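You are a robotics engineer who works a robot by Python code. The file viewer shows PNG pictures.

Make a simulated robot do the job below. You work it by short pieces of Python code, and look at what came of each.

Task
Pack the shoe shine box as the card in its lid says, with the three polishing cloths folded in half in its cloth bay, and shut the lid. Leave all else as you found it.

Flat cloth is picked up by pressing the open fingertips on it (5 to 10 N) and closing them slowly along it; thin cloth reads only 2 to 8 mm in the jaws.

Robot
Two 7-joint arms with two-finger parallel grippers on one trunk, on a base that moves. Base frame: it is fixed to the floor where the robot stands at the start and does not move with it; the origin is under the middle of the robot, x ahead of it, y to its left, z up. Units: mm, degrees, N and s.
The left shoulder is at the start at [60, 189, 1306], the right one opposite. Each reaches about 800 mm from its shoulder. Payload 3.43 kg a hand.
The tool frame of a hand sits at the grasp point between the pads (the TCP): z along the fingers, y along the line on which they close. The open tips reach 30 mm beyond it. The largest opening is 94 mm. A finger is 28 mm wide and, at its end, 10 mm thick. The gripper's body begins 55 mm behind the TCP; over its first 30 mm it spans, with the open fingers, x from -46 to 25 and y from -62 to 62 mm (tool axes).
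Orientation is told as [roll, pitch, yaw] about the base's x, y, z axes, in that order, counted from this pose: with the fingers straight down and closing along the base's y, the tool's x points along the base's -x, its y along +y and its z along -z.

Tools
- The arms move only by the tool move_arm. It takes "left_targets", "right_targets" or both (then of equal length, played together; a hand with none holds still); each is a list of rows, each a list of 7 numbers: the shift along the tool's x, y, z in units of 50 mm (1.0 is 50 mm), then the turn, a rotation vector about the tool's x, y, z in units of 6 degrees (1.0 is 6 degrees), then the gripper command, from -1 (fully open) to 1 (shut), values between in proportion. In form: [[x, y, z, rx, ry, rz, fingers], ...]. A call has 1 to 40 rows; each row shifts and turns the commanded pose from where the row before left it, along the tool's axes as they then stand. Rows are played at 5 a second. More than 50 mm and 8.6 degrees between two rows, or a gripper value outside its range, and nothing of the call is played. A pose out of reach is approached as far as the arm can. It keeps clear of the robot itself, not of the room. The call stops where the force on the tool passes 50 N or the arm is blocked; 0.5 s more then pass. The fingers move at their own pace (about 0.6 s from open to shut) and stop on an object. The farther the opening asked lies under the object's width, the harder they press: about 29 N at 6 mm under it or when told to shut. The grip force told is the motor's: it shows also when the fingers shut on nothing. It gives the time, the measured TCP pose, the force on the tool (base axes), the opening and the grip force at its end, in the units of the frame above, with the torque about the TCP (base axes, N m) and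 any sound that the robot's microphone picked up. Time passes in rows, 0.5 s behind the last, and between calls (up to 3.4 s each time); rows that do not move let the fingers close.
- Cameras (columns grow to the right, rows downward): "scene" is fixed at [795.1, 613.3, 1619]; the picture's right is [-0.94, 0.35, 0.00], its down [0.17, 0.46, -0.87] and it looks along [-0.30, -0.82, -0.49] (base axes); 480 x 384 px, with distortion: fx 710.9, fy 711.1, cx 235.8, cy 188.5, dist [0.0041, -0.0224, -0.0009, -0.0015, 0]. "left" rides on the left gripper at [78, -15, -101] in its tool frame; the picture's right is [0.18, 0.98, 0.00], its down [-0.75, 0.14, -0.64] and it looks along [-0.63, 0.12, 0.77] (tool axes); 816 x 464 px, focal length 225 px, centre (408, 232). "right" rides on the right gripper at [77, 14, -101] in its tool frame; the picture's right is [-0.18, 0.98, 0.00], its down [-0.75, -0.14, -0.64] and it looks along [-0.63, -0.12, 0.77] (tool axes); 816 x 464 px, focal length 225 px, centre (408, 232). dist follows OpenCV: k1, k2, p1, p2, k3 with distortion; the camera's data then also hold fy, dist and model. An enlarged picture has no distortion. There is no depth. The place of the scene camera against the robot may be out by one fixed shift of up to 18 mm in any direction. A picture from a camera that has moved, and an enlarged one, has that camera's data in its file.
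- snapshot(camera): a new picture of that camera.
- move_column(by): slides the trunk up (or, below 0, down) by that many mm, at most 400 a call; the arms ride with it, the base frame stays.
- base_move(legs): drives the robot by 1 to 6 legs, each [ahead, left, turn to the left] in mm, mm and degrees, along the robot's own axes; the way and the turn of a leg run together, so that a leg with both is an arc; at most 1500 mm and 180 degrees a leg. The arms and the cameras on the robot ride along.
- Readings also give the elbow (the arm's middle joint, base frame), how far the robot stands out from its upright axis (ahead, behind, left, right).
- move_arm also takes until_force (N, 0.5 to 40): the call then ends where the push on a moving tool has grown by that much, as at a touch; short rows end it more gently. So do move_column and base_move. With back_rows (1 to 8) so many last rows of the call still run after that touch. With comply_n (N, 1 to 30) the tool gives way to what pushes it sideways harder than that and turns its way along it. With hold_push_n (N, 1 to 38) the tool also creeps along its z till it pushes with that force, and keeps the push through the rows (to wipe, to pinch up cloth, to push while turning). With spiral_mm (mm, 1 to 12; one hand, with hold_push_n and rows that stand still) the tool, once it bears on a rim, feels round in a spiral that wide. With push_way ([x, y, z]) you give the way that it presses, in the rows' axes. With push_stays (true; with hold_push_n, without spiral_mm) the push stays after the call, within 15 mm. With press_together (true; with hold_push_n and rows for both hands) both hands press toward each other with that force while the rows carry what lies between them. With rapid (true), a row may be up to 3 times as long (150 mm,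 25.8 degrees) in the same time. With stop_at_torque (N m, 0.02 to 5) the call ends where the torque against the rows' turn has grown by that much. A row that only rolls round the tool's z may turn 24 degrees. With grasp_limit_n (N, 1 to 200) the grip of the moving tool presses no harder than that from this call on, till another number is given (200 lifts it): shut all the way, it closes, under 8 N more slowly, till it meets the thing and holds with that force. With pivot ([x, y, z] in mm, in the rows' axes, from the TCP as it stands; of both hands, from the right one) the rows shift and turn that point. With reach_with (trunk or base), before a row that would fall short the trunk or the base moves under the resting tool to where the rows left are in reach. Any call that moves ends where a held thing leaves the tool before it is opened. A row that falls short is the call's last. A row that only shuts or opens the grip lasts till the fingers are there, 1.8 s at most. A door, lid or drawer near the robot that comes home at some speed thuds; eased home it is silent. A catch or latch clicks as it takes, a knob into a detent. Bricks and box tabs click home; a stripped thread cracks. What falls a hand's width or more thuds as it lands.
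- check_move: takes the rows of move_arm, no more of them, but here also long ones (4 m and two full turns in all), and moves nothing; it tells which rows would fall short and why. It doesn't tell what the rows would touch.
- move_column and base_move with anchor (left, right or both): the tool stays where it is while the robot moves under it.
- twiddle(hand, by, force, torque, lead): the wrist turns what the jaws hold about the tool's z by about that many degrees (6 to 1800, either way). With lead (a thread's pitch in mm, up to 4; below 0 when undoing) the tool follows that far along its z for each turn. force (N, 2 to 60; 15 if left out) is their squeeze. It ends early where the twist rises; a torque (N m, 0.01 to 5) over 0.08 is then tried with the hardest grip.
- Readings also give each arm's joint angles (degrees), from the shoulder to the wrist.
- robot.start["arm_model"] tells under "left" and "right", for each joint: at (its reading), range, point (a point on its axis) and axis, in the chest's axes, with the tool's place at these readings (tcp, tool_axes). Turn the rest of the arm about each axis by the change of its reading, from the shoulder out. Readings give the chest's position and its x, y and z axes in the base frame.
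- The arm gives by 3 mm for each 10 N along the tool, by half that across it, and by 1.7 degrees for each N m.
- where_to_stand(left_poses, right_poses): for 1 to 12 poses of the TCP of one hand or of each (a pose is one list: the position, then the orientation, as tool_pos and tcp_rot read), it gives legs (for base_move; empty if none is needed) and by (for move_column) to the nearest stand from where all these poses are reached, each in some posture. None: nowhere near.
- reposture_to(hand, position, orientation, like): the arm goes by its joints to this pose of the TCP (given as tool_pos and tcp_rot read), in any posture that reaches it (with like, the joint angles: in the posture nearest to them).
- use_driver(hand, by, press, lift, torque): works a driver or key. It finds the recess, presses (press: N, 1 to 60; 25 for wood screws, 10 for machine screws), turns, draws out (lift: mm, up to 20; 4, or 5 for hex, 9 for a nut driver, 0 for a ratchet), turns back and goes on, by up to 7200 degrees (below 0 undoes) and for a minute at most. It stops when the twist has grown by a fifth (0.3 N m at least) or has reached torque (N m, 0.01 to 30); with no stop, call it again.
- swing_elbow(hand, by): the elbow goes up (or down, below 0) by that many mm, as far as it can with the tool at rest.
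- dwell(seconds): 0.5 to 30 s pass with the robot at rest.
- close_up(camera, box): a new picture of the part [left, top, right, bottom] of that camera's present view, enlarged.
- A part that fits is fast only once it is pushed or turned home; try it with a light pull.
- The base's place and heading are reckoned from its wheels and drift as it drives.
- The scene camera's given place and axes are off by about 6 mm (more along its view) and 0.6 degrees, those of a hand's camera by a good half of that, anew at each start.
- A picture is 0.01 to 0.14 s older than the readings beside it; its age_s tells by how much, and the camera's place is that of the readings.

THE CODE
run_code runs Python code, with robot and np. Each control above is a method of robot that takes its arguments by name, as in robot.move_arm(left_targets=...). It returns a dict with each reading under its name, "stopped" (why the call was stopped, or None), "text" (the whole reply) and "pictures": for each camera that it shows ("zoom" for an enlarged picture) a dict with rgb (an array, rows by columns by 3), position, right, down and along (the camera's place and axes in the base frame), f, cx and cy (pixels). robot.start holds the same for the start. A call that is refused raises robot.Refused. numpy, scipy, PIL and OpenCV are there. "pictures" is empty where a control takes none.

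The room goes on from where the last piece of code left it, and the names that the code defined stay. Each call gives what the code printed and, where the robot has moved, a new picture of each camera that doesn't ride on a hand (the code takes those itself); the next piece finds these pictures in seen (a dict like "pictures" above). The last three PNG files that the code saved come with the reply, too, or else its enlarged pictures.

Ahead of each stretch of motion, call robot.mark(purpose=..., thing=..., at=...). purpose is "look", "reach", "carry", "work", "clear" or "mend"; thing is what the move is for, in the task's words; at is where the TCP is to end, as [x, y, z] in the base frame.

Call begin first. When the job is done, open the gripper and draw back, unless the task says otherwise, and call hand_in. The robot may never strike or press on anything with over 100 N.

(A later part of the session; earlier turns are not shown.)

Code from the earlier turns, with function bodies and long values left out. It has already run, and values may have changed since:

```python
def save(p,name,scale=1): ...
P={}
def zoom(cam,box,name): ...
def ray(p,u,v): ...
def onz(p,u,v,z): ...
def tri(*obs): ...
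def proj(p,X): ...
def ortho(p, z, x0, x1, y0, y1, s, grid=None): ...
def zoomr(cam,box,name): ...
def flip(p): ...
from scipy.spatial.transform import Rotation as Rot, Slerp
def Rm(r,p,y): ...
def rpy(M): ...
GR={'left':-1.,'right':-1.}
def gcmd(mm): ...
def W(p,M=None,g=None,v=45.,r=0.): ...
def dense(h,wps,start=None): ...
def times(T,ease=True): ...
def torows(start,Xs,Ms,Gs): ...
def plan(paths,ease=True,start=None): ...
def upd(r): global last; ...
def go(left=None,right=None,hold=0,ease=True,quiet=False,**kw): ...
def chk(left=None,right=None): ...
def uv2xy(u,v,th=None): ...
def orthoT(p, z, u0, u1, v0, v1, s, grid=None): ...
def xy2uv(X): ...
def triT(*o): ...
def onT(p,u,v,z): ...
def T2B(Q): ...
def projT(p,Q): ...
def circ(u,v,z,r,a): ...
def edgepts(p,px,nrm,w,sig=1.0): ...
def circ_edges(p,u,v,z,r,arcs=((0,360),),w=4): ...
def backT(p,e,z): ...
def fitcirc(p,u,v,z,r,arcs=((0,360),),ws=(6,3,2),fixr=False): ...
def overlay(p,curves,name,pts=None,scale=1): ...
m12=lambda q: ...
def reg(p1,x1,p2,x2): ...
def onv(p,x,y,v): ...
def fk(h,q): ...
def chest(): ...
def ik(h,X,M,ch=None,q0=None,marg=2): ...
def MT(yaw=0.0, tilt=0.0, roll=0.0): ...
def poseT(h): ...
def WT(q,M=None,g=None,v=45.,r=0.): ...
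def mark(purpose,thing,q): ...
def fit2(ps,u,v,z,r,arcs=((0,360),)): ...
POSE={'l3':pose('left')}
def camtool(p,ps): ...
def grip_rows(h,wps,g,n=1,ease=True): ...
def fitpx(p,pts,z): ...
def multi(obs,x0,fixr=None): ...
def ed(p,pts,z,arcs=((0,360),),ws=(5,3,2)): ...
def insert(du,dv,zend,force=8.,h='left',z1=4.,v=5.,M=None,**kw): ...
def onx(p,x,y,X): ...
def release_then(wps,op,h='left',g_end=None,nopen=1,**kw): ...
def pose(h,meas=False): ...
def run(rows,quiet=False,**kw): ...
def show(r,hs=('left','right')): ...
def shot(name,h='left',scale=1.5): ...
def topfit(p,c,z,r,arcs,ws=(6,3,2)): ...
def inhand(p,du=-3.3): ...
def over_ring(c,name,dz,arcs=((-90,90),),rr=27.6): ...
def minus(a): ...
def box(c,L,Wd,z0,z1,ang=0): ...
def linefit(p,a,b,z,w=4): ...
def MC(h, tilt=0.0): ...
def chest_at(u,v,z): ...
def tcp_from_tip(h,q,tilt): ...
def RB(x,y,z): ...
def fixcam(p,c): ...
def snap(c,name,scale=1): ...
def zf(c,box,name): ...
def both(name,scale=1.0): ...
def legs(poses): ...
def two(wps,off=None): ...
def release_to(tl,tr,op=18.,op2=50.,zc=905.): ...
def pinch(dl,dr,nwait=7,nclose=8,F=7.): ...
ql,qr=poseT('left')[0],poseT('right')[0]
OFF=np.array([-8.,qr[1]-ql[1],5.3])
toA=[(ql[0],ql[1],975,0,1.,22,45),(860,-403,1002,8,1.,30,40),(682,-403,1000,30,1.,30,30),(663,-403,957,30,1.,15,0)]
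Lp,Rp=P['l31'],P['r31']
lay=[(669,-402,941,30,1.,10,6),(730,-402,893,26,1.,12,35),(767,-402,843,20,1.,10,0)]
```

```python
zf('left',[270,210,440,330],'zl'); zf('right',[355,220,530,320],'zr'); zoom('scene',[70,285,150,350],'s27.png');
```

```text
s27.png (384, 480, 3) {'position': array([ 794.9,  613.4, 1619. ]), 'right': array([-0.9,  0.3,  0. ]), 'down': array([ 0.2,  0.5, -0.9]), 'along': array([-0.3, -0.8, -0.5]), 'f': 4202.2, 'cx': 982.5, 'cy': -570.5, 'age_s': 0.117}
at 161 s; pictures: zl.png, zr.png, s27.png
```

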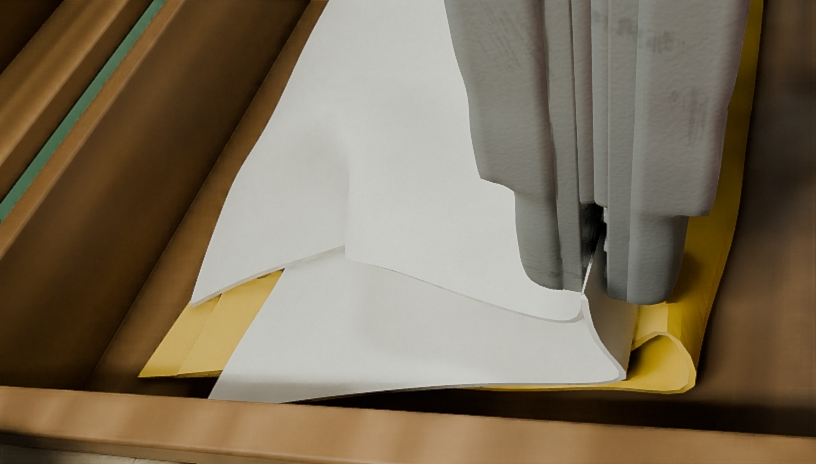

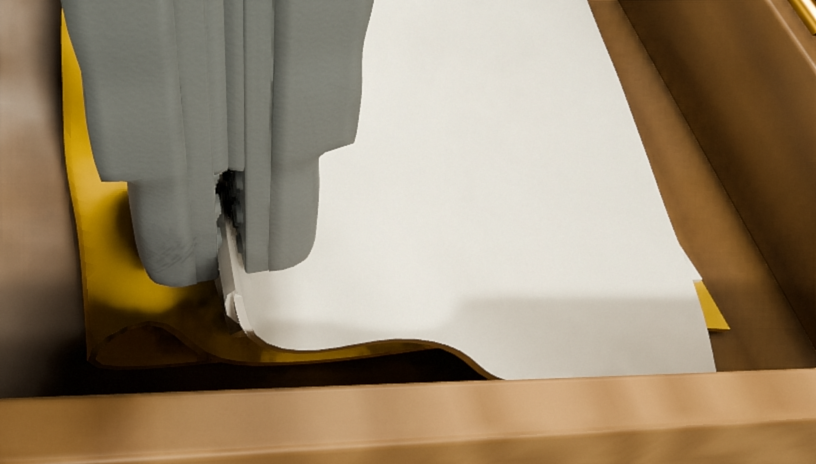

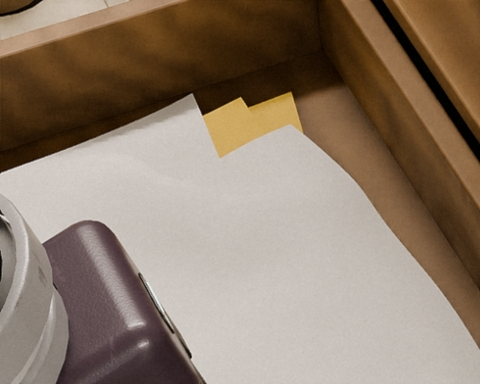

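```python
print('L white top corner',onT(P['zl'],192,305,833.),'bottom edge',onT(P['zl'],210,398,832.),onT(P['zl'],283,270,832.),onT(P['zl'],450,387,832.),onT(P['zl'],620,380,835.),'top edge',onT(P['zl'],345,247,835.),onT(P['zl'],450,290,835.))
print('L yellow',onT(P['zl'],139,377,827.),onT(P['zl'],178,374,829.))
print('R',[onT(P['zr'],x,y,838.) for x,y in [(716,372),(702,280),(680,245),(500,379),(300,349)]],onT(P['zr'],730,329,833.))
s=P['s27.png']; print('scene',[onT(s,x,y,835.) for x,y in [(192,94),(292,124),(241,97),(291,92)]])
```

```text
L white top corner [ 666.9 -414.4  833. ] bottom edge [ 683.5 -433.6  832. ] [ 686.5 -405.4  832. ] [ 736.9 -428.8  832. ] [ 770.  -427.3  835. ] top edge [ 703.3 -401.8  835. ] [ 732.3 -411.5  835. ]
L yellow [ 655.4 -428.4  827. ] [ 668.4 -428.   829. ]
R [array([ 665.7, -164.3,  838. ]), array([ 658. , -182.6,  838. ]), array([ 659. , -190.2,  838. ]), array([ 711.3, -164.5,  838. ]), array([ 745.3, -170.4,  838. ])] [ 651.5 -174.9  833. ]
scene [array([ 619.8, -477.4,  835. ]), array([ 597.9, -450.4,  835. ]), array([ 607.3, -469.4,  835. ]), array([ 593.2, -464.9,  835. ])]
at 161 s; pictures: none, as the robot has not moved
```

```python
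def RZ(a): return Rot.from_euler('z',a,degrees=True).as_matrix()
def release_paths(tl,tr,op=18.,op2=50.,yaw=0.):
    g=gcmd(op); paths={}
    for h,t in (('left',tl),('right',tr)):
        q,M=poseT(h); ax=xy2uv(M[:,2]); Mt=RZ(yaw)@MC(h)
        a=q-ax*58; b=a+[60,-25,18]; mid=np.array([t[0]-12,t[1]+15,935+(0 if h=='left' else 5)])
        paths[h]=[WT(a,M,g,v=18,r=15),WT(b,MC(h,10),gcmd(35),v=35,r=30),WT(mid,Mt,gcmd(op2),v=45,r=40),WT(t,Mt,gcmd(op2),v=25)]
    return paths
tl=np.array([960.,-657,862.]); tr=np.array([962.,-452,867.])
pp=release_paths(tl,tr,yaw=-3.); chk(**pp)
```

```text
15 rows: every row is in reach
at 161 s; pictures: scene
```

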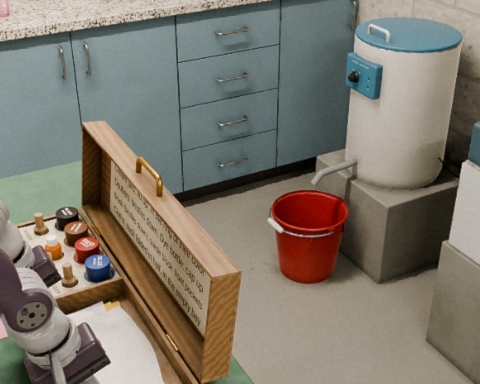

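```python
mark('reach','pink polishing cloth',tl-[0,0,10])
g=gcmd(18); GR['left']=GR['right']=g; rows=plan(pp)
for h in rows: rows[h]=[[0,0,0,0,0,0,g]]+rows[h]
r=run(rows); both('33',1.3); zoom('scene',[0,230,190,384],'s27.png');
```

```text
t 165.3 stopped: None
  left uvz [ 960.3 -656.5  862.8] [0.2, 0.1, 93.7] F [ 0.7 -0.1  0. ] open 48.4 grip 0.0 J [16.9, 40.7, 36.1, 89.6, -0.3, 13.2, -109.1]
  right uvz [ 962.1 -451.6  867.8] [0.1, -0.2, -86.2] F [-0.1  0.   0. ] open 49.9 grip 0.1 J [-38.6, 52.6, 25.3, 74.4, 0.3, 27.6, -49.2]
s27.png (384, 480, 3) {'position': array([ 794.9,  613.4, 1619. ]), 'right': array([-0.9,  0.3,  0. ]), 'down': array([ 0.2,  0.5, -0.9]), 'along': array([-0.3, -0.8, -0.5]), 'f': 1772.3, 'cx': 590.5, 'cy': -103.6, 'age_s': 0.116}
at 165 s; pictures: scene, b33.png, s27.png
```

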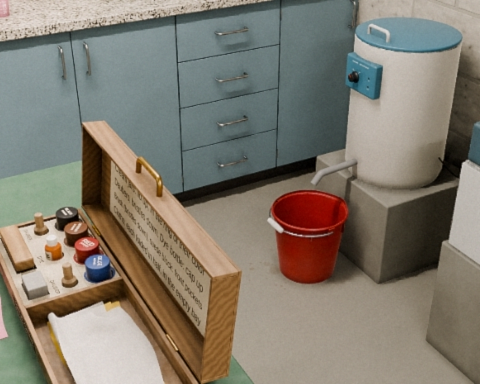

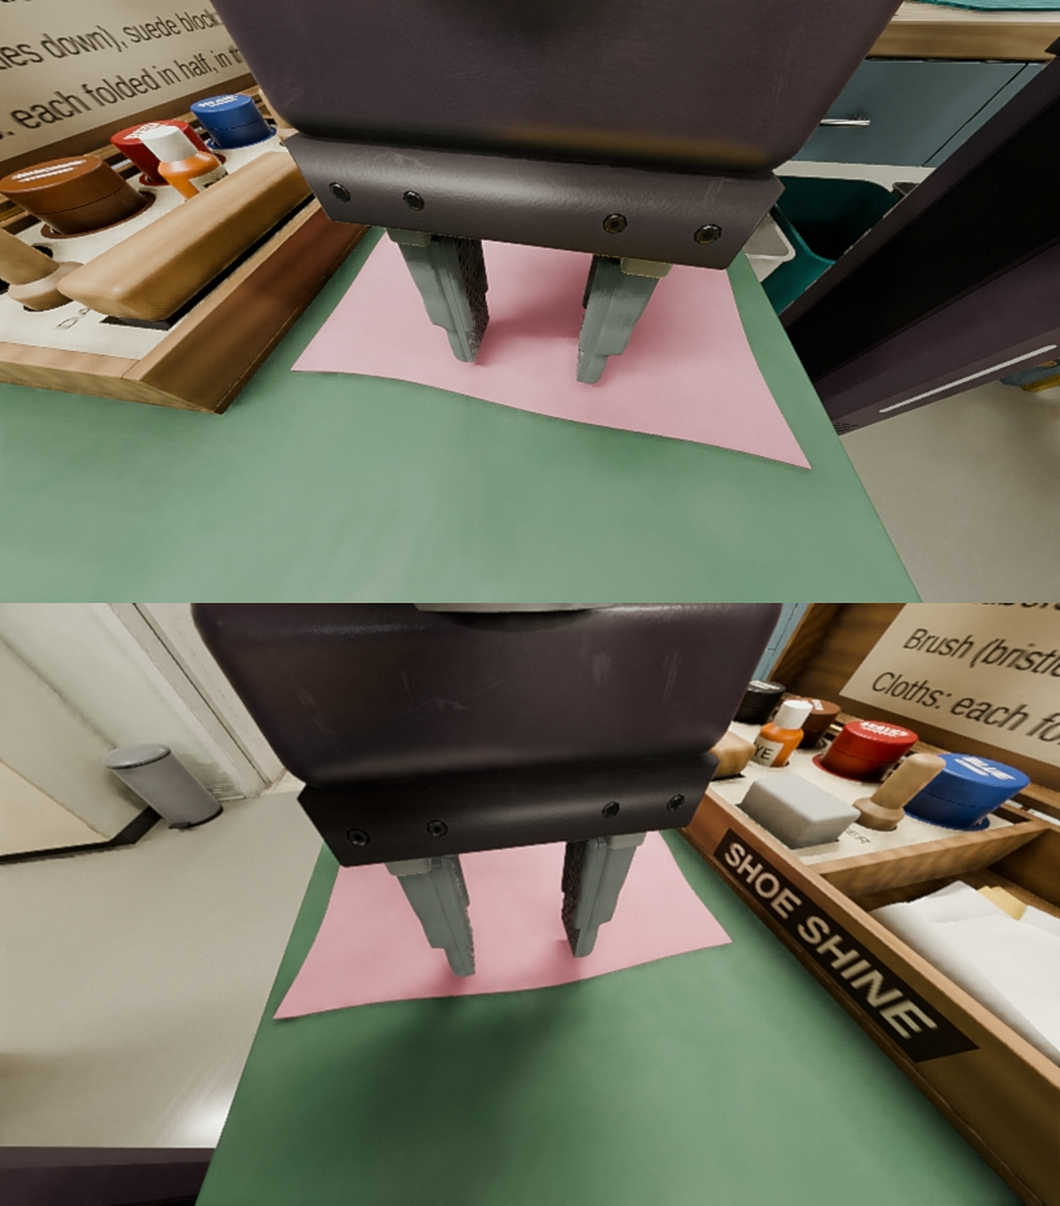

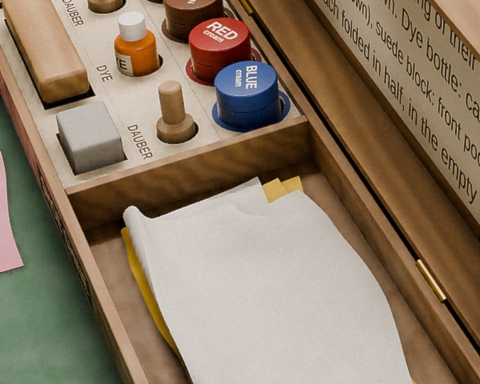

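```python
print('L',[onT(P['l33'],x/1.3,y/1.3,822.) for x,y in [(291,370),(811,468),(520,410),(355,280),(740,315)]],poseT('left')[0])
print('R',[onT(P['r33'],x/1.3,y/1.3-464,827.) for x,y in [(732,941),(274,1018),(520,991),(685,875),(325,905)]],poseT('right')[0])
zoom('scene',[40,280,150,370],'s27.png');
```

```text
L [array([ 835.7, -680.9,  822. ]), array([1086. , -693.2,  822. ]), array([ 959.1, -685.5,  822. ]), array([ 835.4, -614.4,  822. ]), array([1082.5, -611.2,  822. ])] [ 960.3 -656.5  862.8]
R [array([ 839.1, -431.4,  827. ]), array([1088.7, -445. ,  827. ]), array([ 967.5, -430.4,  827. ]), array([ 834.7, -487.4,  827. ]), array([1079.1, -517.4,  827. ])] [ 962.1 -451.6  867.8]
s27.png (384, 480, 3) {'position': array([ 794.9,  613.4, 1619. ]), 'right': array([-0.9,  0.3,  0. ]), 'down': array([ 0.2,  0.5, -0.9]), 'along': array([-0.3, -0.8, -0.5]), 'f': 3031.4, 'cx': 839.5, 'cy': -390.1, 'age_s': 0.116}
at 165 s; pictures: s27.png
```

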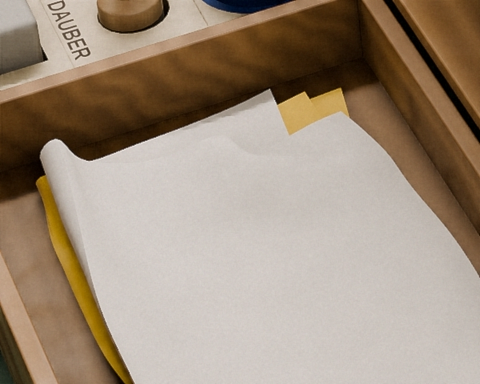

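```python
mark('work','pink polishing cloth',[960,-662,851])
r=pinch((0.,-6),(1,0),F=8.); both('34',1.3); zf('left',[355,240,455,320],'zl'); zf('right',[355,230,455,310],'zr');
```

```text
t 170.3 stopped: None
  left uvz [ 958.6 -662.3  850. ] [0.1, 0.0, 93.6] F [-0.8  1.1  7.1] open 2.3 grip 29.0 J [17.7, 43.7, 35.7, 87.3, -0.2, 13.1, -110.3]
  right uvz [ 962.6 -452.6  855.1] [-0.2, -0.1, -86.2] F [-0.3  0.2  9.2] open 2.3 grip 29.4 J [-38.9, 54.8, 25.4, 72.8, -0.2, 26.7, -48.4]
at 170 s; pictures: scene, b34.png, zl.png, zr.png
```

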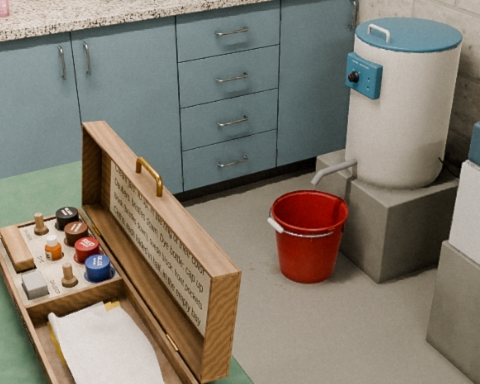

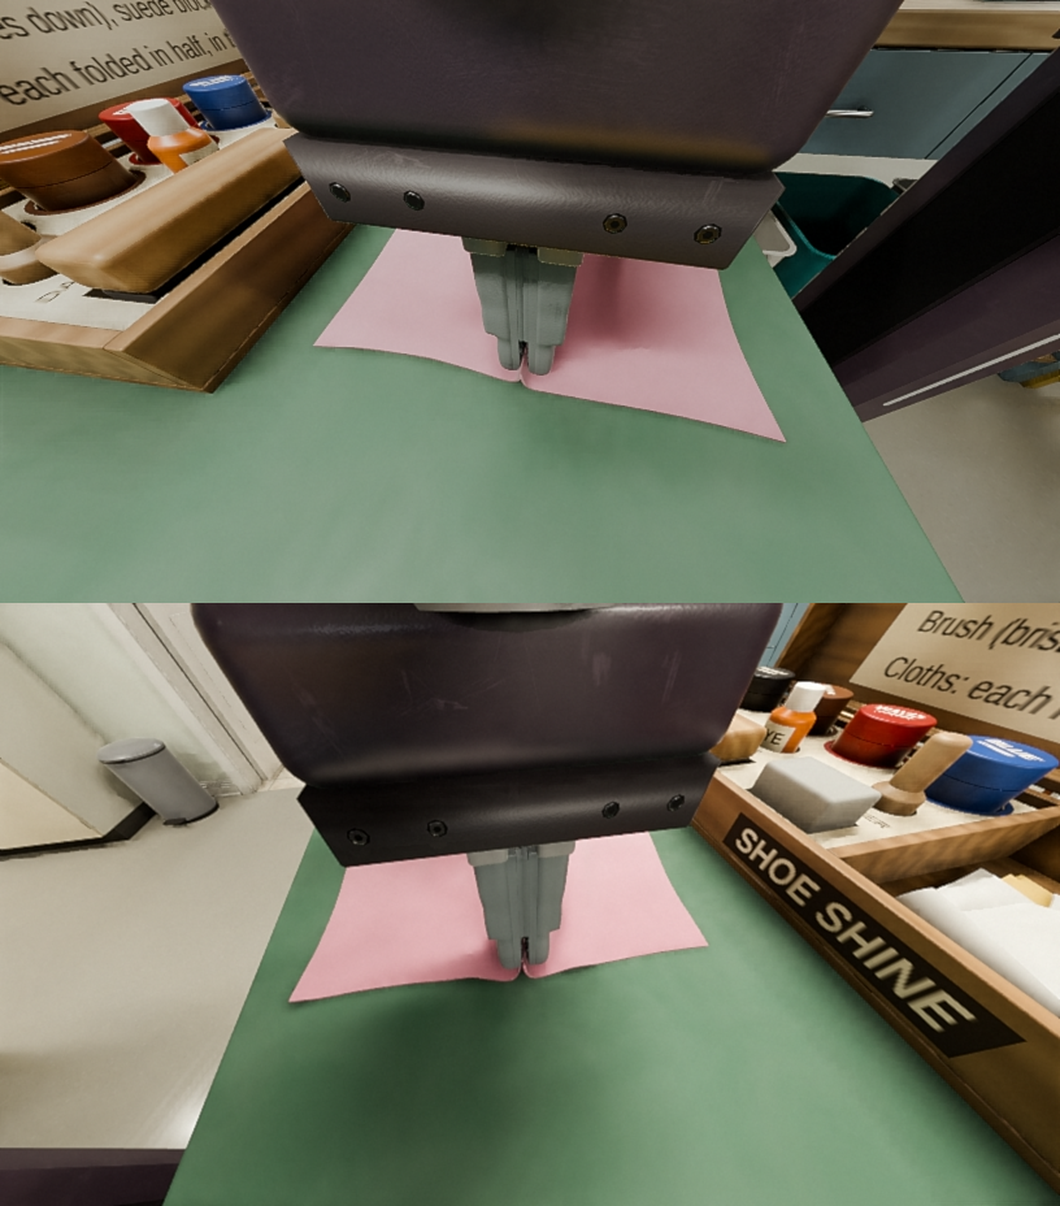

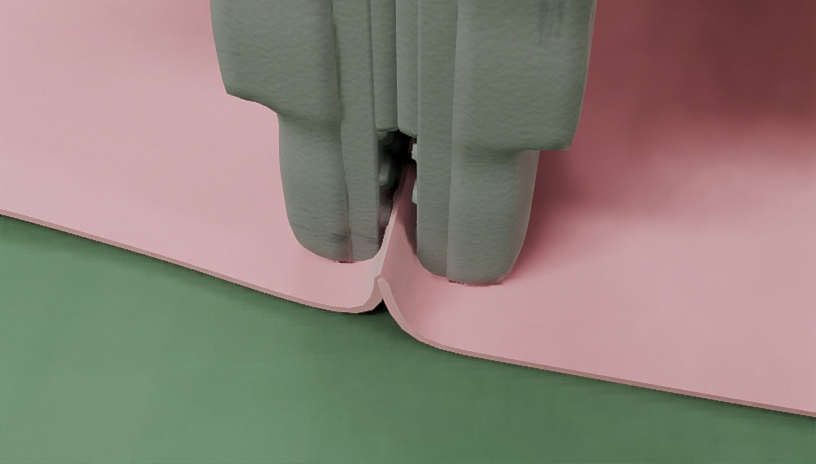

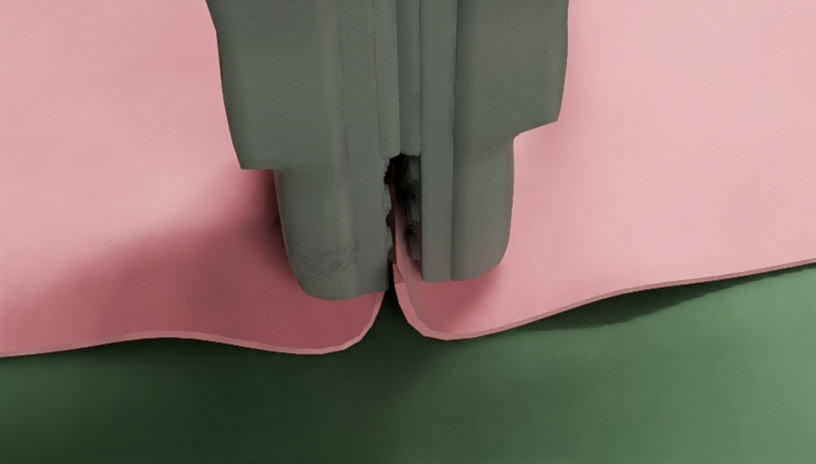

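```python
ql,qr=poseT('left')[0],poseT('right')[0]
for h,q,z,pts,dy in (('l',ql,822.,[(314,345),(786,441)],0),('r',qr,827.,[(708,944),(289,1001)],464)):
    print(h,[(RZ(3)@(onT(P[h+'34'],x/1.3,y/1.3-dy,z)-q))[:2] for x,y in pts])
dd=qr-ql; true=np.array([dd[0]+8.5,dd[1]-4]); Lv=np.linalg.norm(true)+4; print(dd,true,Lv)
OFF=np.array([-8.,Lv,5.3])
toA=[(ql[0],ql[1],985,0,1.,22,45),(880,-402,1008,8,1.,38,50),(682,-402,1006,30,1.,30,30),(665,-402,965,30,1.,15,0)]
pp=two(toA)
pp['left'][0]['M']=RZ(-3)@MC('left'); pp['right'][0]['M']=RZ(-3)@MC('right'); pp['right'][0]['p']=T2B([qr[0],qr[1],985+30+5.2])
chk(**pp)
```

```text
l [array([-108.9,  -20.3]), array([111.8, -25.7])]
r [array([-98.8,  19.3]), array([111.3,  12.7])]
[  4.  209.7   5.1] [ 12.5 205.7] 210.04532127528847
24 rows: every row is in reach
at 170 s; pictures: scene
```

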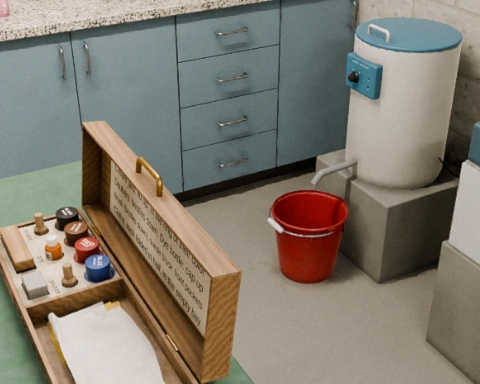

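```python
mark('carry','pink polishing cloth',tcp_from_tip('left',[767,-402,848],20))
r=go(**pp); both('35',1.3); zoom('scene',[0,190,240,384],'s27.png');
```

```text
t 176.3 stopped: None
  left uvz [ 682.3 -401.9  988.2] [30.0, 0.1, 96.9] F [ 0.1 -0.2 -0.7] open 2.3 grip 28.9 J [-15.6, 60.6, 13.3, 50.0, -17.5, 28.1, -60.4]
  right uvz [ 672.9 -190.6  991.6] [-29.8, -0.2, -83.1] F [-0.3  0.2 -0.1] open 2.3 grip 28.6 J [-2.1, 58.0, 13.9, 53.9, -1.3, 24.2, -87.4]
s27.png (384, 480, 3) {'position': array([ 794.9,  613.4, 1619. ]), 'right': array([-0.9,  0.3,  0. ]), 'down': array([ 0.2,  0.5, -0.9]), 'along': array([-0.3, -0.8, -0.5]), 'f': 1406.7, 'cx': 468.6, 'cy': -3.1, 'age_s': 0.072}
at 177 s; pictures: scene, b35.png, s27.png
```

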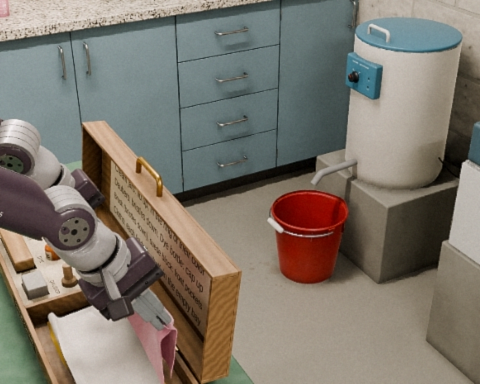

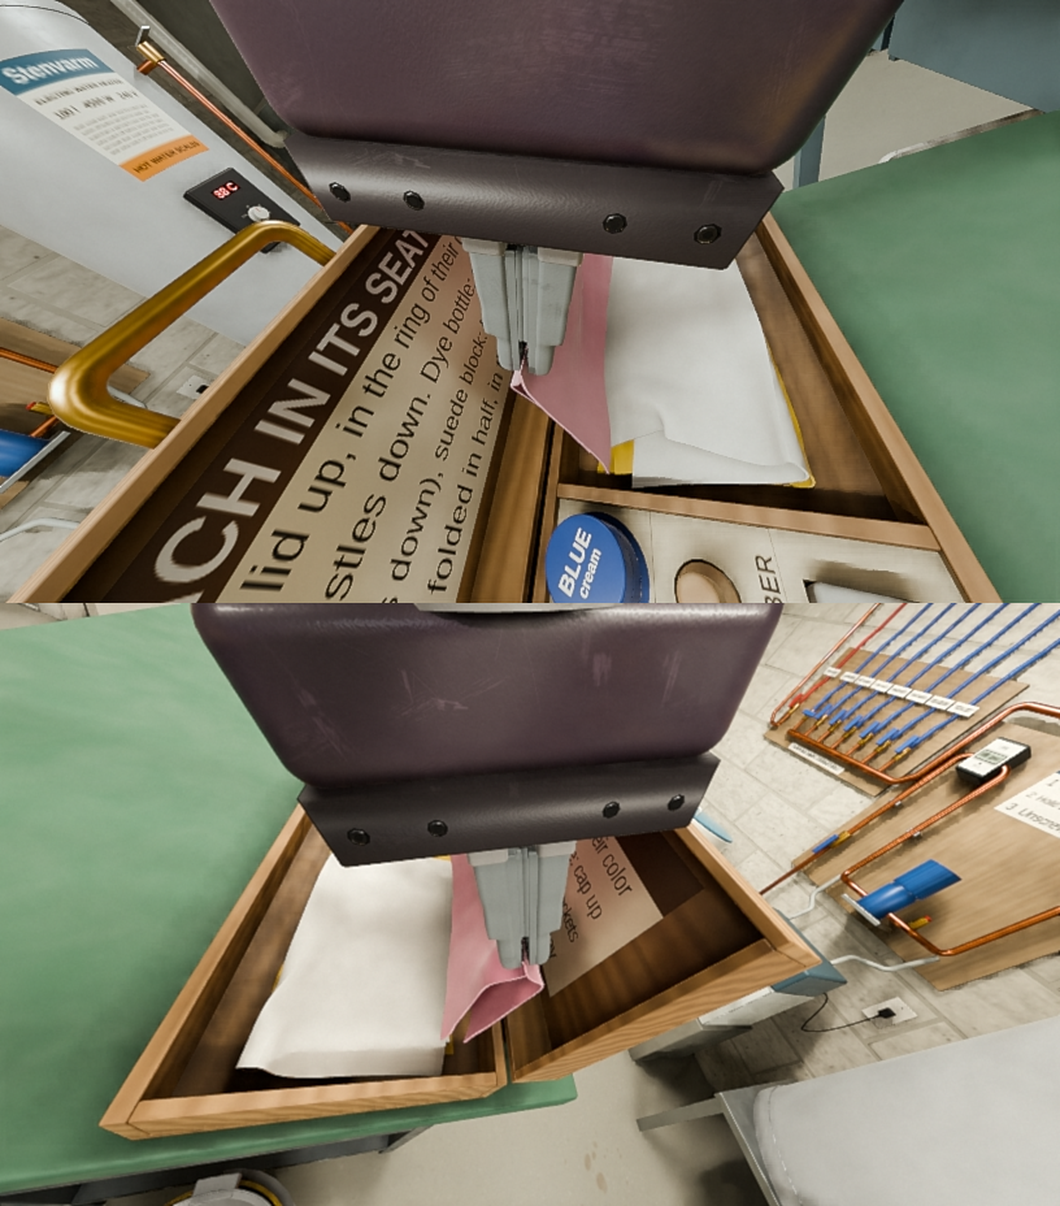

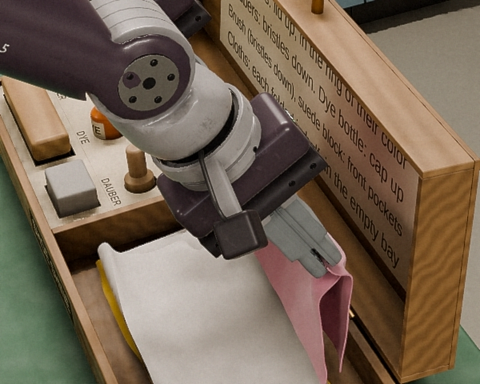

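```python
Lp,Rp=P['l35'],P['r35']
print('R',[onT(Rp,x/1.3,y/1.3-464,858.) for x,y in [(442,1043),(465,1042)]],'L',[onT(Lp,x/1.3,y/1.3,852.) for x,y in [(610,474)]])
zf('left',[20,150,270,360],'l35h')
OFF=np.array([-8.,OFF[1],5.3])
lay=[(669,-401,945,30,1.,10,6),(731,-401,898,26,1.,12,35),(767,-401,848,20,1.,10,0)]
q=poseT('left')[0]-tcp_from_tip('left',[665,-402,965],30); print('left off',q)
r=go(**two(lay)); both('36',1.3); zoom('scene',[0,190,240,384],'s27.png');
```

```text
R [array([ 667.6, -174.7,  858. ]), array([ 650.5, -174.9,  858. ])] L [array([ 673.3, -433.8,  852. ])]
left off [ 2.3  0.1 -2.8]
t 180.4 stopped: None
  left uvz [ 776.8 -401.   876.4] [20.0, 0.3, 96.8] F [ 0.9  0.1 -0.5] open 2.3 grip 29.4 J [-17.8, 58.8, 24.4, 60.5, -21.0, 18.3, -52.8]
  right uvz [ 770.1 -190.9  881.7] [-20.0, -0.3, -83.1] F [-0.3 -0.1 -0.3] open 2.3 grip 29.0 J [-2.3, 55.7, 24.8, 66.1, -1.5, 13.2, -86.8]
s27.png (384, 480, 3) {'position': array([ 794.9,  613.4, 1619. ]), 'right': array([-0.9,  0.3,  0. ]), 'down': array([ 0.2,  0.5, -0.9]), 'along': array([-0.3, -0.8, -0.5]), 'f': 1406.7, 'cx': 468.6, 'cy': -3.1, 'age_s': 0.116}
at 180 s; pictures: scene, l35h.png, b36.png, s27.png
```

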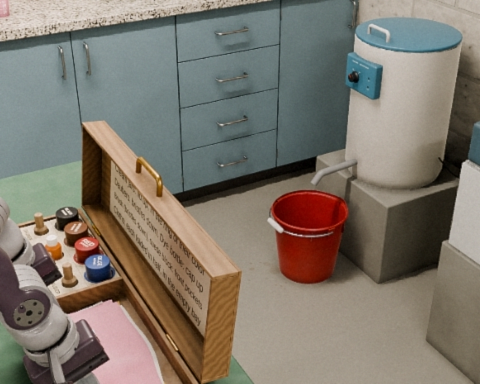

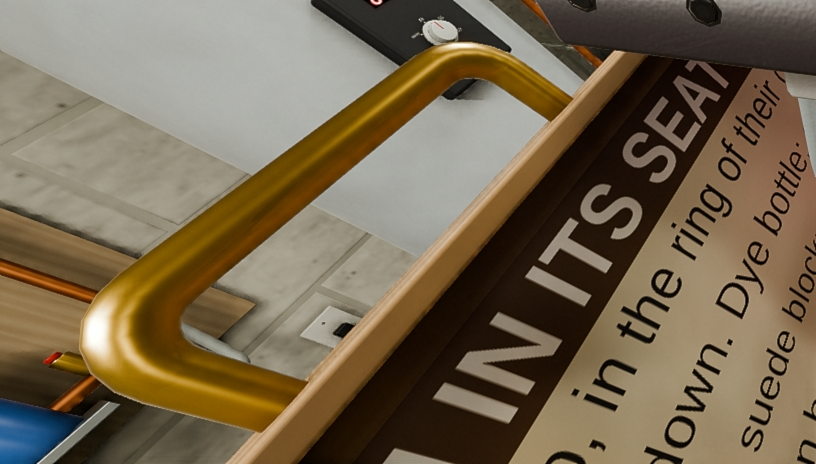

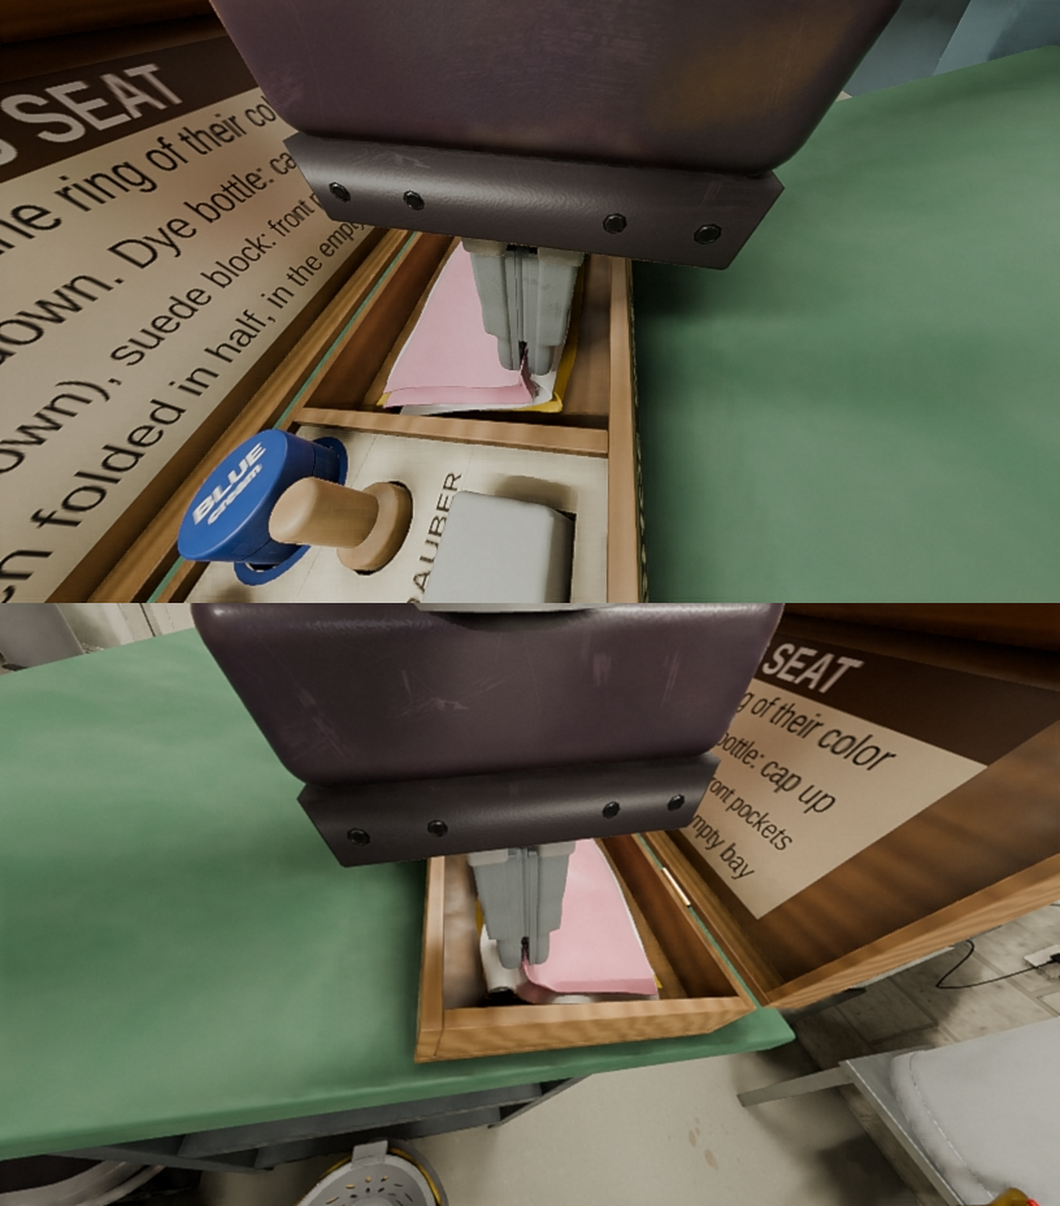

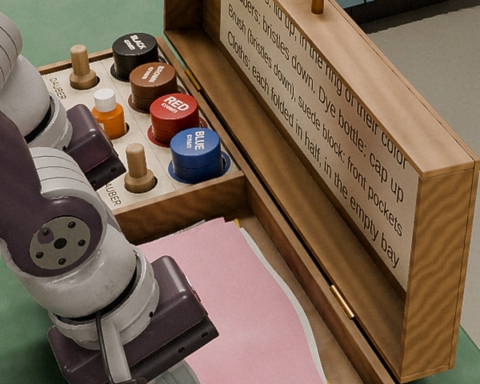

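```python
def line_uz(obs):
    A=[];b=[]
    for p,x,y in obs:
        o,d=ray(p,x,y); o=xy2uv(o); d=xy2uv(d); n=np.array([-d[2],d[0]]); n/=np.linalg.norm(n); A.append(n); b.append(n@o[[0,2]])
    A=np.array(A);b=np.array(b); s=np.linalg.lstsq(A,b,rcond=None)[0]; return s,A@s-b
def midbar(p,x,y0,y1):
    return x,(y0+y1)/2
print('bar',line_uz([(P['l26h'],300,187),(P['l31h'],260,189),(P['l35h'],300,177)]))
uz=line_uz([(P['l26h'],300,187),(P['l31h'],260,189),(P['l35h'],300,177)])[0]
def onu(p,x,y,u):
    o,d=ray(p,x,y); o=xy2uv(o); d=xy2uv(d); return o+d*(u-o[0])/d[0]
print('posts',onu(P['l26h'],253,392,582),onu(P['l26h'],613,260,582),onu(P['l26h'],125,245,uz[0]),onu(P['l26h'],485,147,uz[0]),onu(P['l35h'],140,325,uz[0]),onu(P['l35h'],462,60,uz[0]))
print('bar edges',onu(P['l26h'],300,156,uz[0]),onu(P['l26h'],300,219,uz[0]))
print('lid rim top edge',line_uz([(P['l26h'],400,358),(P['l31h'],400,251),(P['l35h'],450,251)]))
print('hinge',onT(P['l35'],545/1.3,500/1.3,860.),onT(P['r36'],677/1.3,886/1.3-464,865.),onT(P['l36'],330/1.3,345/1.3,859.5), 'R hinge tri',triT((P['r36'],677/1.3,886/1.3-464),(P['r26'],868/1.3,1068/1.3-464)))
```

```text
bar (array([ 565.4, 1067.5]), array([-0.1, -0.3,  0.4]))
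posts [ 582.  -472.7 1042. ] [ 582.  -382.5 1042.2] [ 565.4 -460.4 1065.2] [ 565.4 -381.2 1066.7] [ 565.4 -466.8 1065.4] [ 565.4 -381.5 1065.7]
bar edges [ 565.4 -420.1 1072.2] [ 565.4 -430.  1062.5]
lid rim top edge (array([ 596.3, 1041.8]), array([ 0.7,  0.9, -1.6]))
hinge [ 631.7 -454.7  860. ] [ 617.  -246.9  865. ] [ 626.2 -402.9  859.5] R hinge tri (array([ 621.7, -243.6,  867.6]), [0.0, 0.0])
at 180 s; pictures: none, as the robot has not moved
```

```python
TH=7.8
h_old=line_uz([(P['l3ins'],362,130),(P['l4ins'],505,51),(P['l5z'],155,139),(P['l5ins'],345,38)]); print('hinge old',h_old)
print('old front wall inner/outer',onT(P['l19z'],480,330,859.5),onT(P['l19z'],507,330,859.5), 'old rear wall inner top',onT(P['l4ins'],480,75,859.5))
TH=6.7
p=zf('left',[100,300,480,464],'l36b')
print('blue ring now',fitcirc(P['l35'],673,-475,854.3,27.6,((-30,100),),ws=(3,2,1.5),fixr=True)[:2],fitcirc(P['l31'],673,-475,854.3,27.6,((-30,100),),ws=(3,2,1.5),fixr=True)[:2])
print('dauber hole',fitcirc(P['l35'],727,-475,854.3,14.5,((0,360),),ws=(3,2,1.5))[:2])
print('front wall',onT(P['l36'],608/1.3,500/1.3,859.5),onT(P['l36'],636/1.3,500/1.3,859.5))
zf('left',[190,160,350,340],'l36c');
```

```text
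hinge old (array([616.9, 861.7]), array([-0.2, -0.4,  0.3,  0.3]))
old front wall inner/outer [ 791.7 -693.9  859.5] [ 799.7 -692.4  859.5] old rear wall inner top [ 625.  -649.8  859.5]
blue ring now (array([ 671.5, -474.1,  854.3,   27.6]), 0.23132790865315656) (array([ 672.4, -474.4,  854.3,   27.6]), 0.33890170635240935)
dauber hole (array([ 725.9, -476.8,  854.3,   14.8]), 0.22165046343682882)
front wall [ 808.5 -463.7  859.5] [ 816.5 -462.6  859.5]
at 180 s; pictures: l36b.png, l36c.png
```

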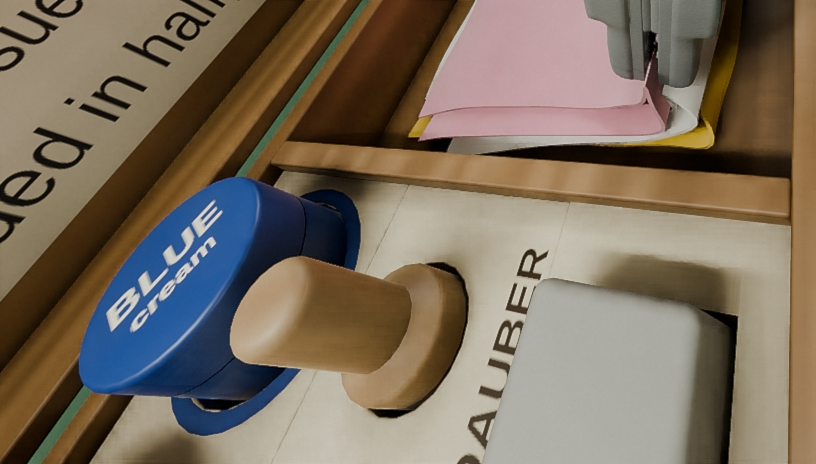

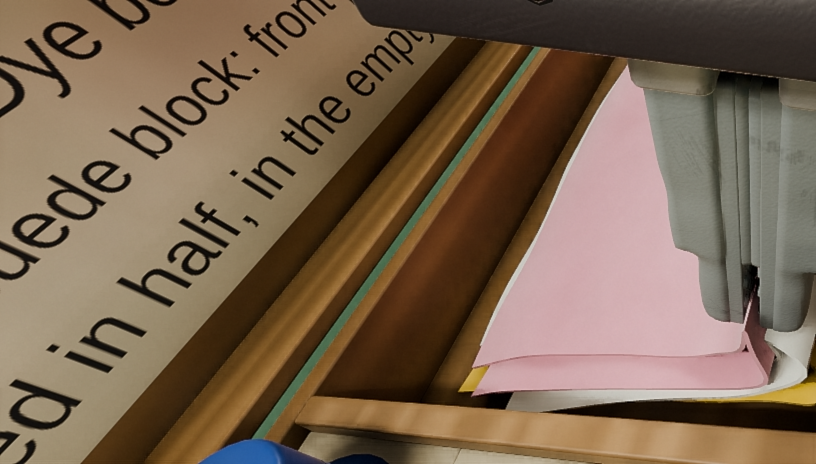

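```python
HG=np.array([633.,861.5]); BAR=np.array([565.4,1067.5]); VB=-427.
def avec(t): t=np.radians(t); return np.array([-np.sin(t),0,-np.cos(t)])
def tcp_bar(b,t,d=20.): return np.array([b[0],VB,b[1]])-d*avec(t)
ql,Ml=poseT('left'); qr,Mr=poseT('right'); g=gcmd(18)
al=ql-xy2uv(Ml[:,2])*58; ar=qr-xy2uv(Mr[:,2])*58
wl=[WT(al,Ml,g,v=18,r=15),WT([775,-420,1100],MC('left',40),gcmd(23),r=70),WT(tcp_bar(BAR,58,115),MC('left',58),r=35,v=40),WT(tcp_bar(BAR,58,48),v=25)]
wr=[WT(ar,Mr,g,v=18,r=15),WT([900,-180,1000],MC('right',8),gcmd(40),r=50),WT([970,-175,1025],MC('right',2),gcmd(60),r=20),WT([1000,-172,1030],MC('right',0),gcmd(70))]
def arc(b0,a1,t0,t1,n,d=20.,v=25.,hg=None):
    hg=HG if hg is None else hg
    rr=np.linalg.norm(b0-hg); a0=np.degrees(np.arctan2(*(b0-hg)[::-1])); out=[]
    for s in np.linspace(0,1,n+1)[1:]:
        a=np.radians(a0+(a1-a0)*s); t=t0+(t1-t0)*s
        out.append(WT(tcp_bar(hg+rr*np.array([np.cos(a),np.sin(a)]),t,d),MC('left',t),v=v))
    return out
chk(left=wl,right=wr)
chk(left=wl+[WT(tcp_bar(BAR,58))]+arc(BAR,6.7,58,42,12,v=45))
```

```text
14 rows: every row is in reach
23 rows: every row is in reach
at 180 s; pictures: scene
```

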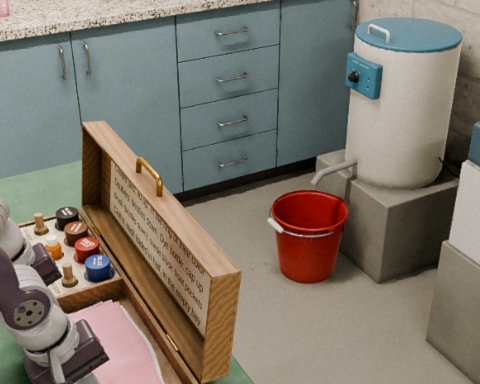

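```python
mark('reach','lid handle of the shoe shine box',tcp_bar(BAR,58))
GR['left']=GR['right']=g; rows=plan(dict(left=wl,right=wr))
for h in rows: rows[h]=[[0,0,0,0,0,0,g]]+rows[h]
r=run(rows); both('37',1.3); zoom('scene',[0,200,230,384],'s27.png'); zf('left',[330,200,490,340],'l37z');
```

```text
t 188.8 stopped: None
  left uvz [ 606.3 -427.1 1093.3] [57.9, 0.2, 96.6] F [ 0.5 -0.2 -0.8] open 21.3 grip 0.0 J [-12.9, 51.2, 28.8, 36.7, -62.1, 12.8, -21.5]
  right uvz [1000.1 -172.4 1030.4] [-0.3, -0.1, -83.4] F [-0.2  0.1 -0.1] open 68.4 grip 0.0 J [0.0, 8.5, 31.1, 112.1, 0.1, 27.9, -90.4]
s27.png (384, 480, 3) {'position': array([ 794.9,  613.4, 1619. ]), 'right': array([-0.9,  0.3,  0. ]), 'down': array([ 0.2,  0.5, -0.9]), 'along': array([-0.3, -0.8, -0.5]), 'f': 1483.0, 'cx': 491.5, 'cy': -24.0, 'age_s': 0.11}
at 189 s; pictures: scene, b37.png, s27.png, l37z.png
```

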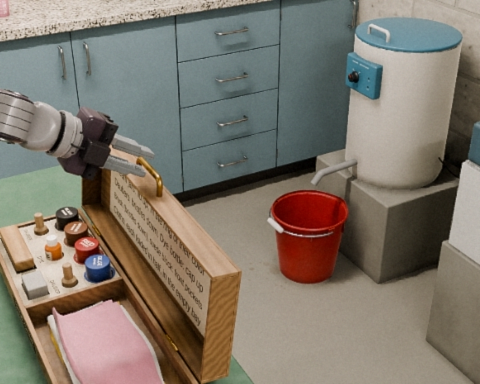

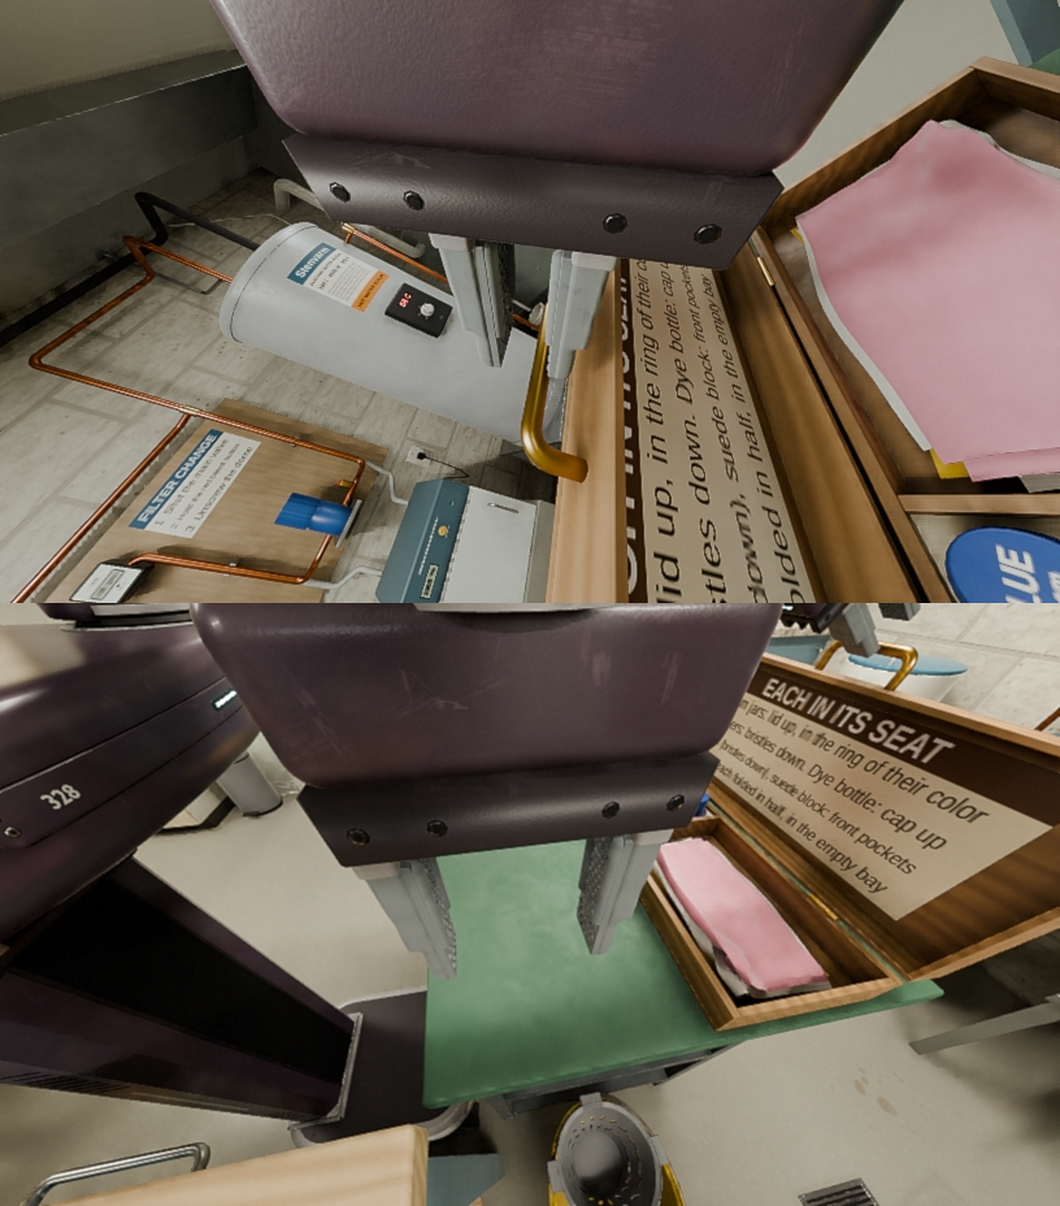

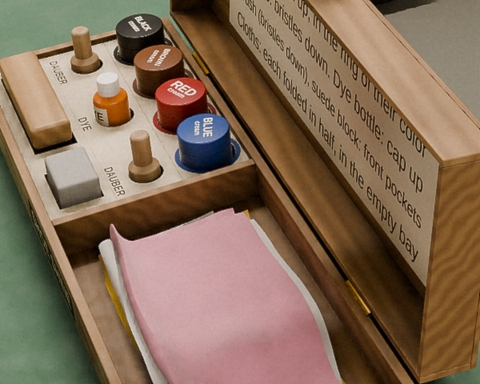

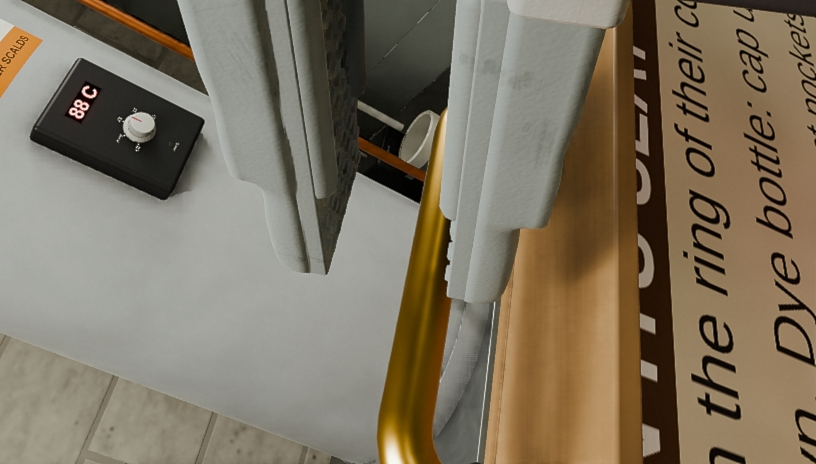

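```python
p=P['l37z']
print('with earlier views',line_uz([(P['l26h'],300,187),(P['l31h'],260,189),(P['l35h'],300,177),(p,414,350)]))
ct=camtool(p,POSE['l37'])
for z in (44.,48.,52.): print(z,onz(ct,388,350,z),onz(ct,441,350,z))
print('tips',onz(ct,327,273,30.),onz(ct,447,296,30.))
print('hinge from here',line_uz([(P['l37'],766/1.3,271/1.3),(P['l35'],553/1.3,440/1.3)]), onT(P['l37'],766/1.3,271/1.3,861.5))
print('bay corners',onT(P['l37'],897/1.3,494/1.3,859.5),onT(P['l37'],977/1.3,67/1.3,859.5))
zf('left',[590,30,816,400],'zl'); zf('right',[490,150,720,340],'zr');
```

```text
with earlier views (array([ 576.1, 1067.9]), array([ 1.3, -1. ,  0.1, -0.5]))
44.0 [21.2 -0.7 44. ] [ 19.2 -11.1  44. ]
48.0 [19.6 -0.4 48. ] [ 17.6 -11.   48. ]
52.0 [18.1 -0.  52. ] [ 16.  -10.9  52. ]
tips [13.9 12.5 30. ] [ 14.3 -10.9  30. ]
hinge from here (array([624.6, 846.4]), array([0., 0.])) [ 628.5 -255.6  861.5]
bay corners [ 638.4 -444.9  859.5] [ 803.6 -162.8  859.5]
at 189 s; pictures: zl.png, zr.png
```

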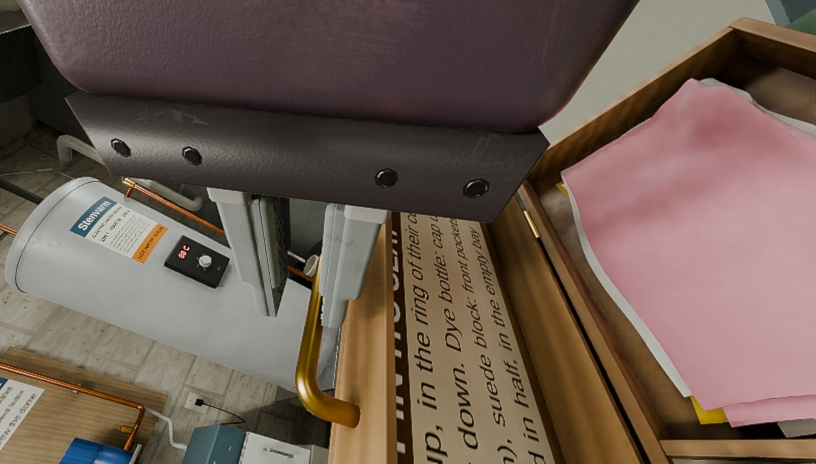

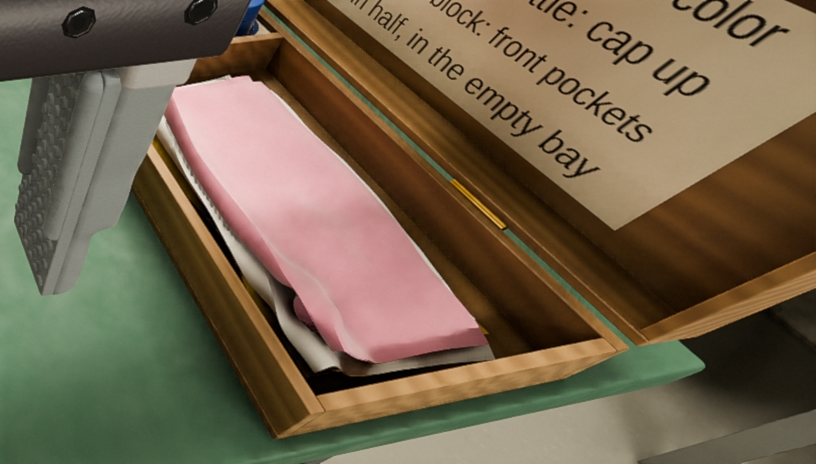

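```python
go_=GR['left']
rows={'left':[[0,-4.5/50,3/50,0,0,0,go_],[0,-0.7/50,8/50,0,0,0,go_],[0,0,8/50,0,0,0,go_],[0,-1.2/50,0,0,0,0,gcmd(14)],[0,0,0,0,0,0,1.],[0,0,0,0,0,0,1.]]}
r=run(rows,grasp_limit_n=10); shot('l38'); zf('left',[330,200,490,360],'l38z'); zoom('scene',[80,110,220,230],'s27.png');
```

```text
t 190.8 stopped: None
  left uvz [ 594.  -426.5 1076.3] [57.6, 0.4, 96.4] F [ 3.2 -0.2 -0.8] open 9.9 grip 15.5 J [-12.6, 58.7, 21.6, 36.0, -59.3, 12.7, -24.8]
s27.png (384, 480, 3) {'position': array([ 794.9,  613.4, 1619. ]), 'right': array([-0.9,  0.3,  0. ]), 'down': array([ 0.2,  0.5, -0.9]), 'along': array([-0.3, -0.8, -0.5]), 'f': 2276.1, 'cx': 514.2, 'cy': 250.9, 'age_s': 0.1}
at 191 s; pictures: scene, l38.png, l38z.png, s27.png
```

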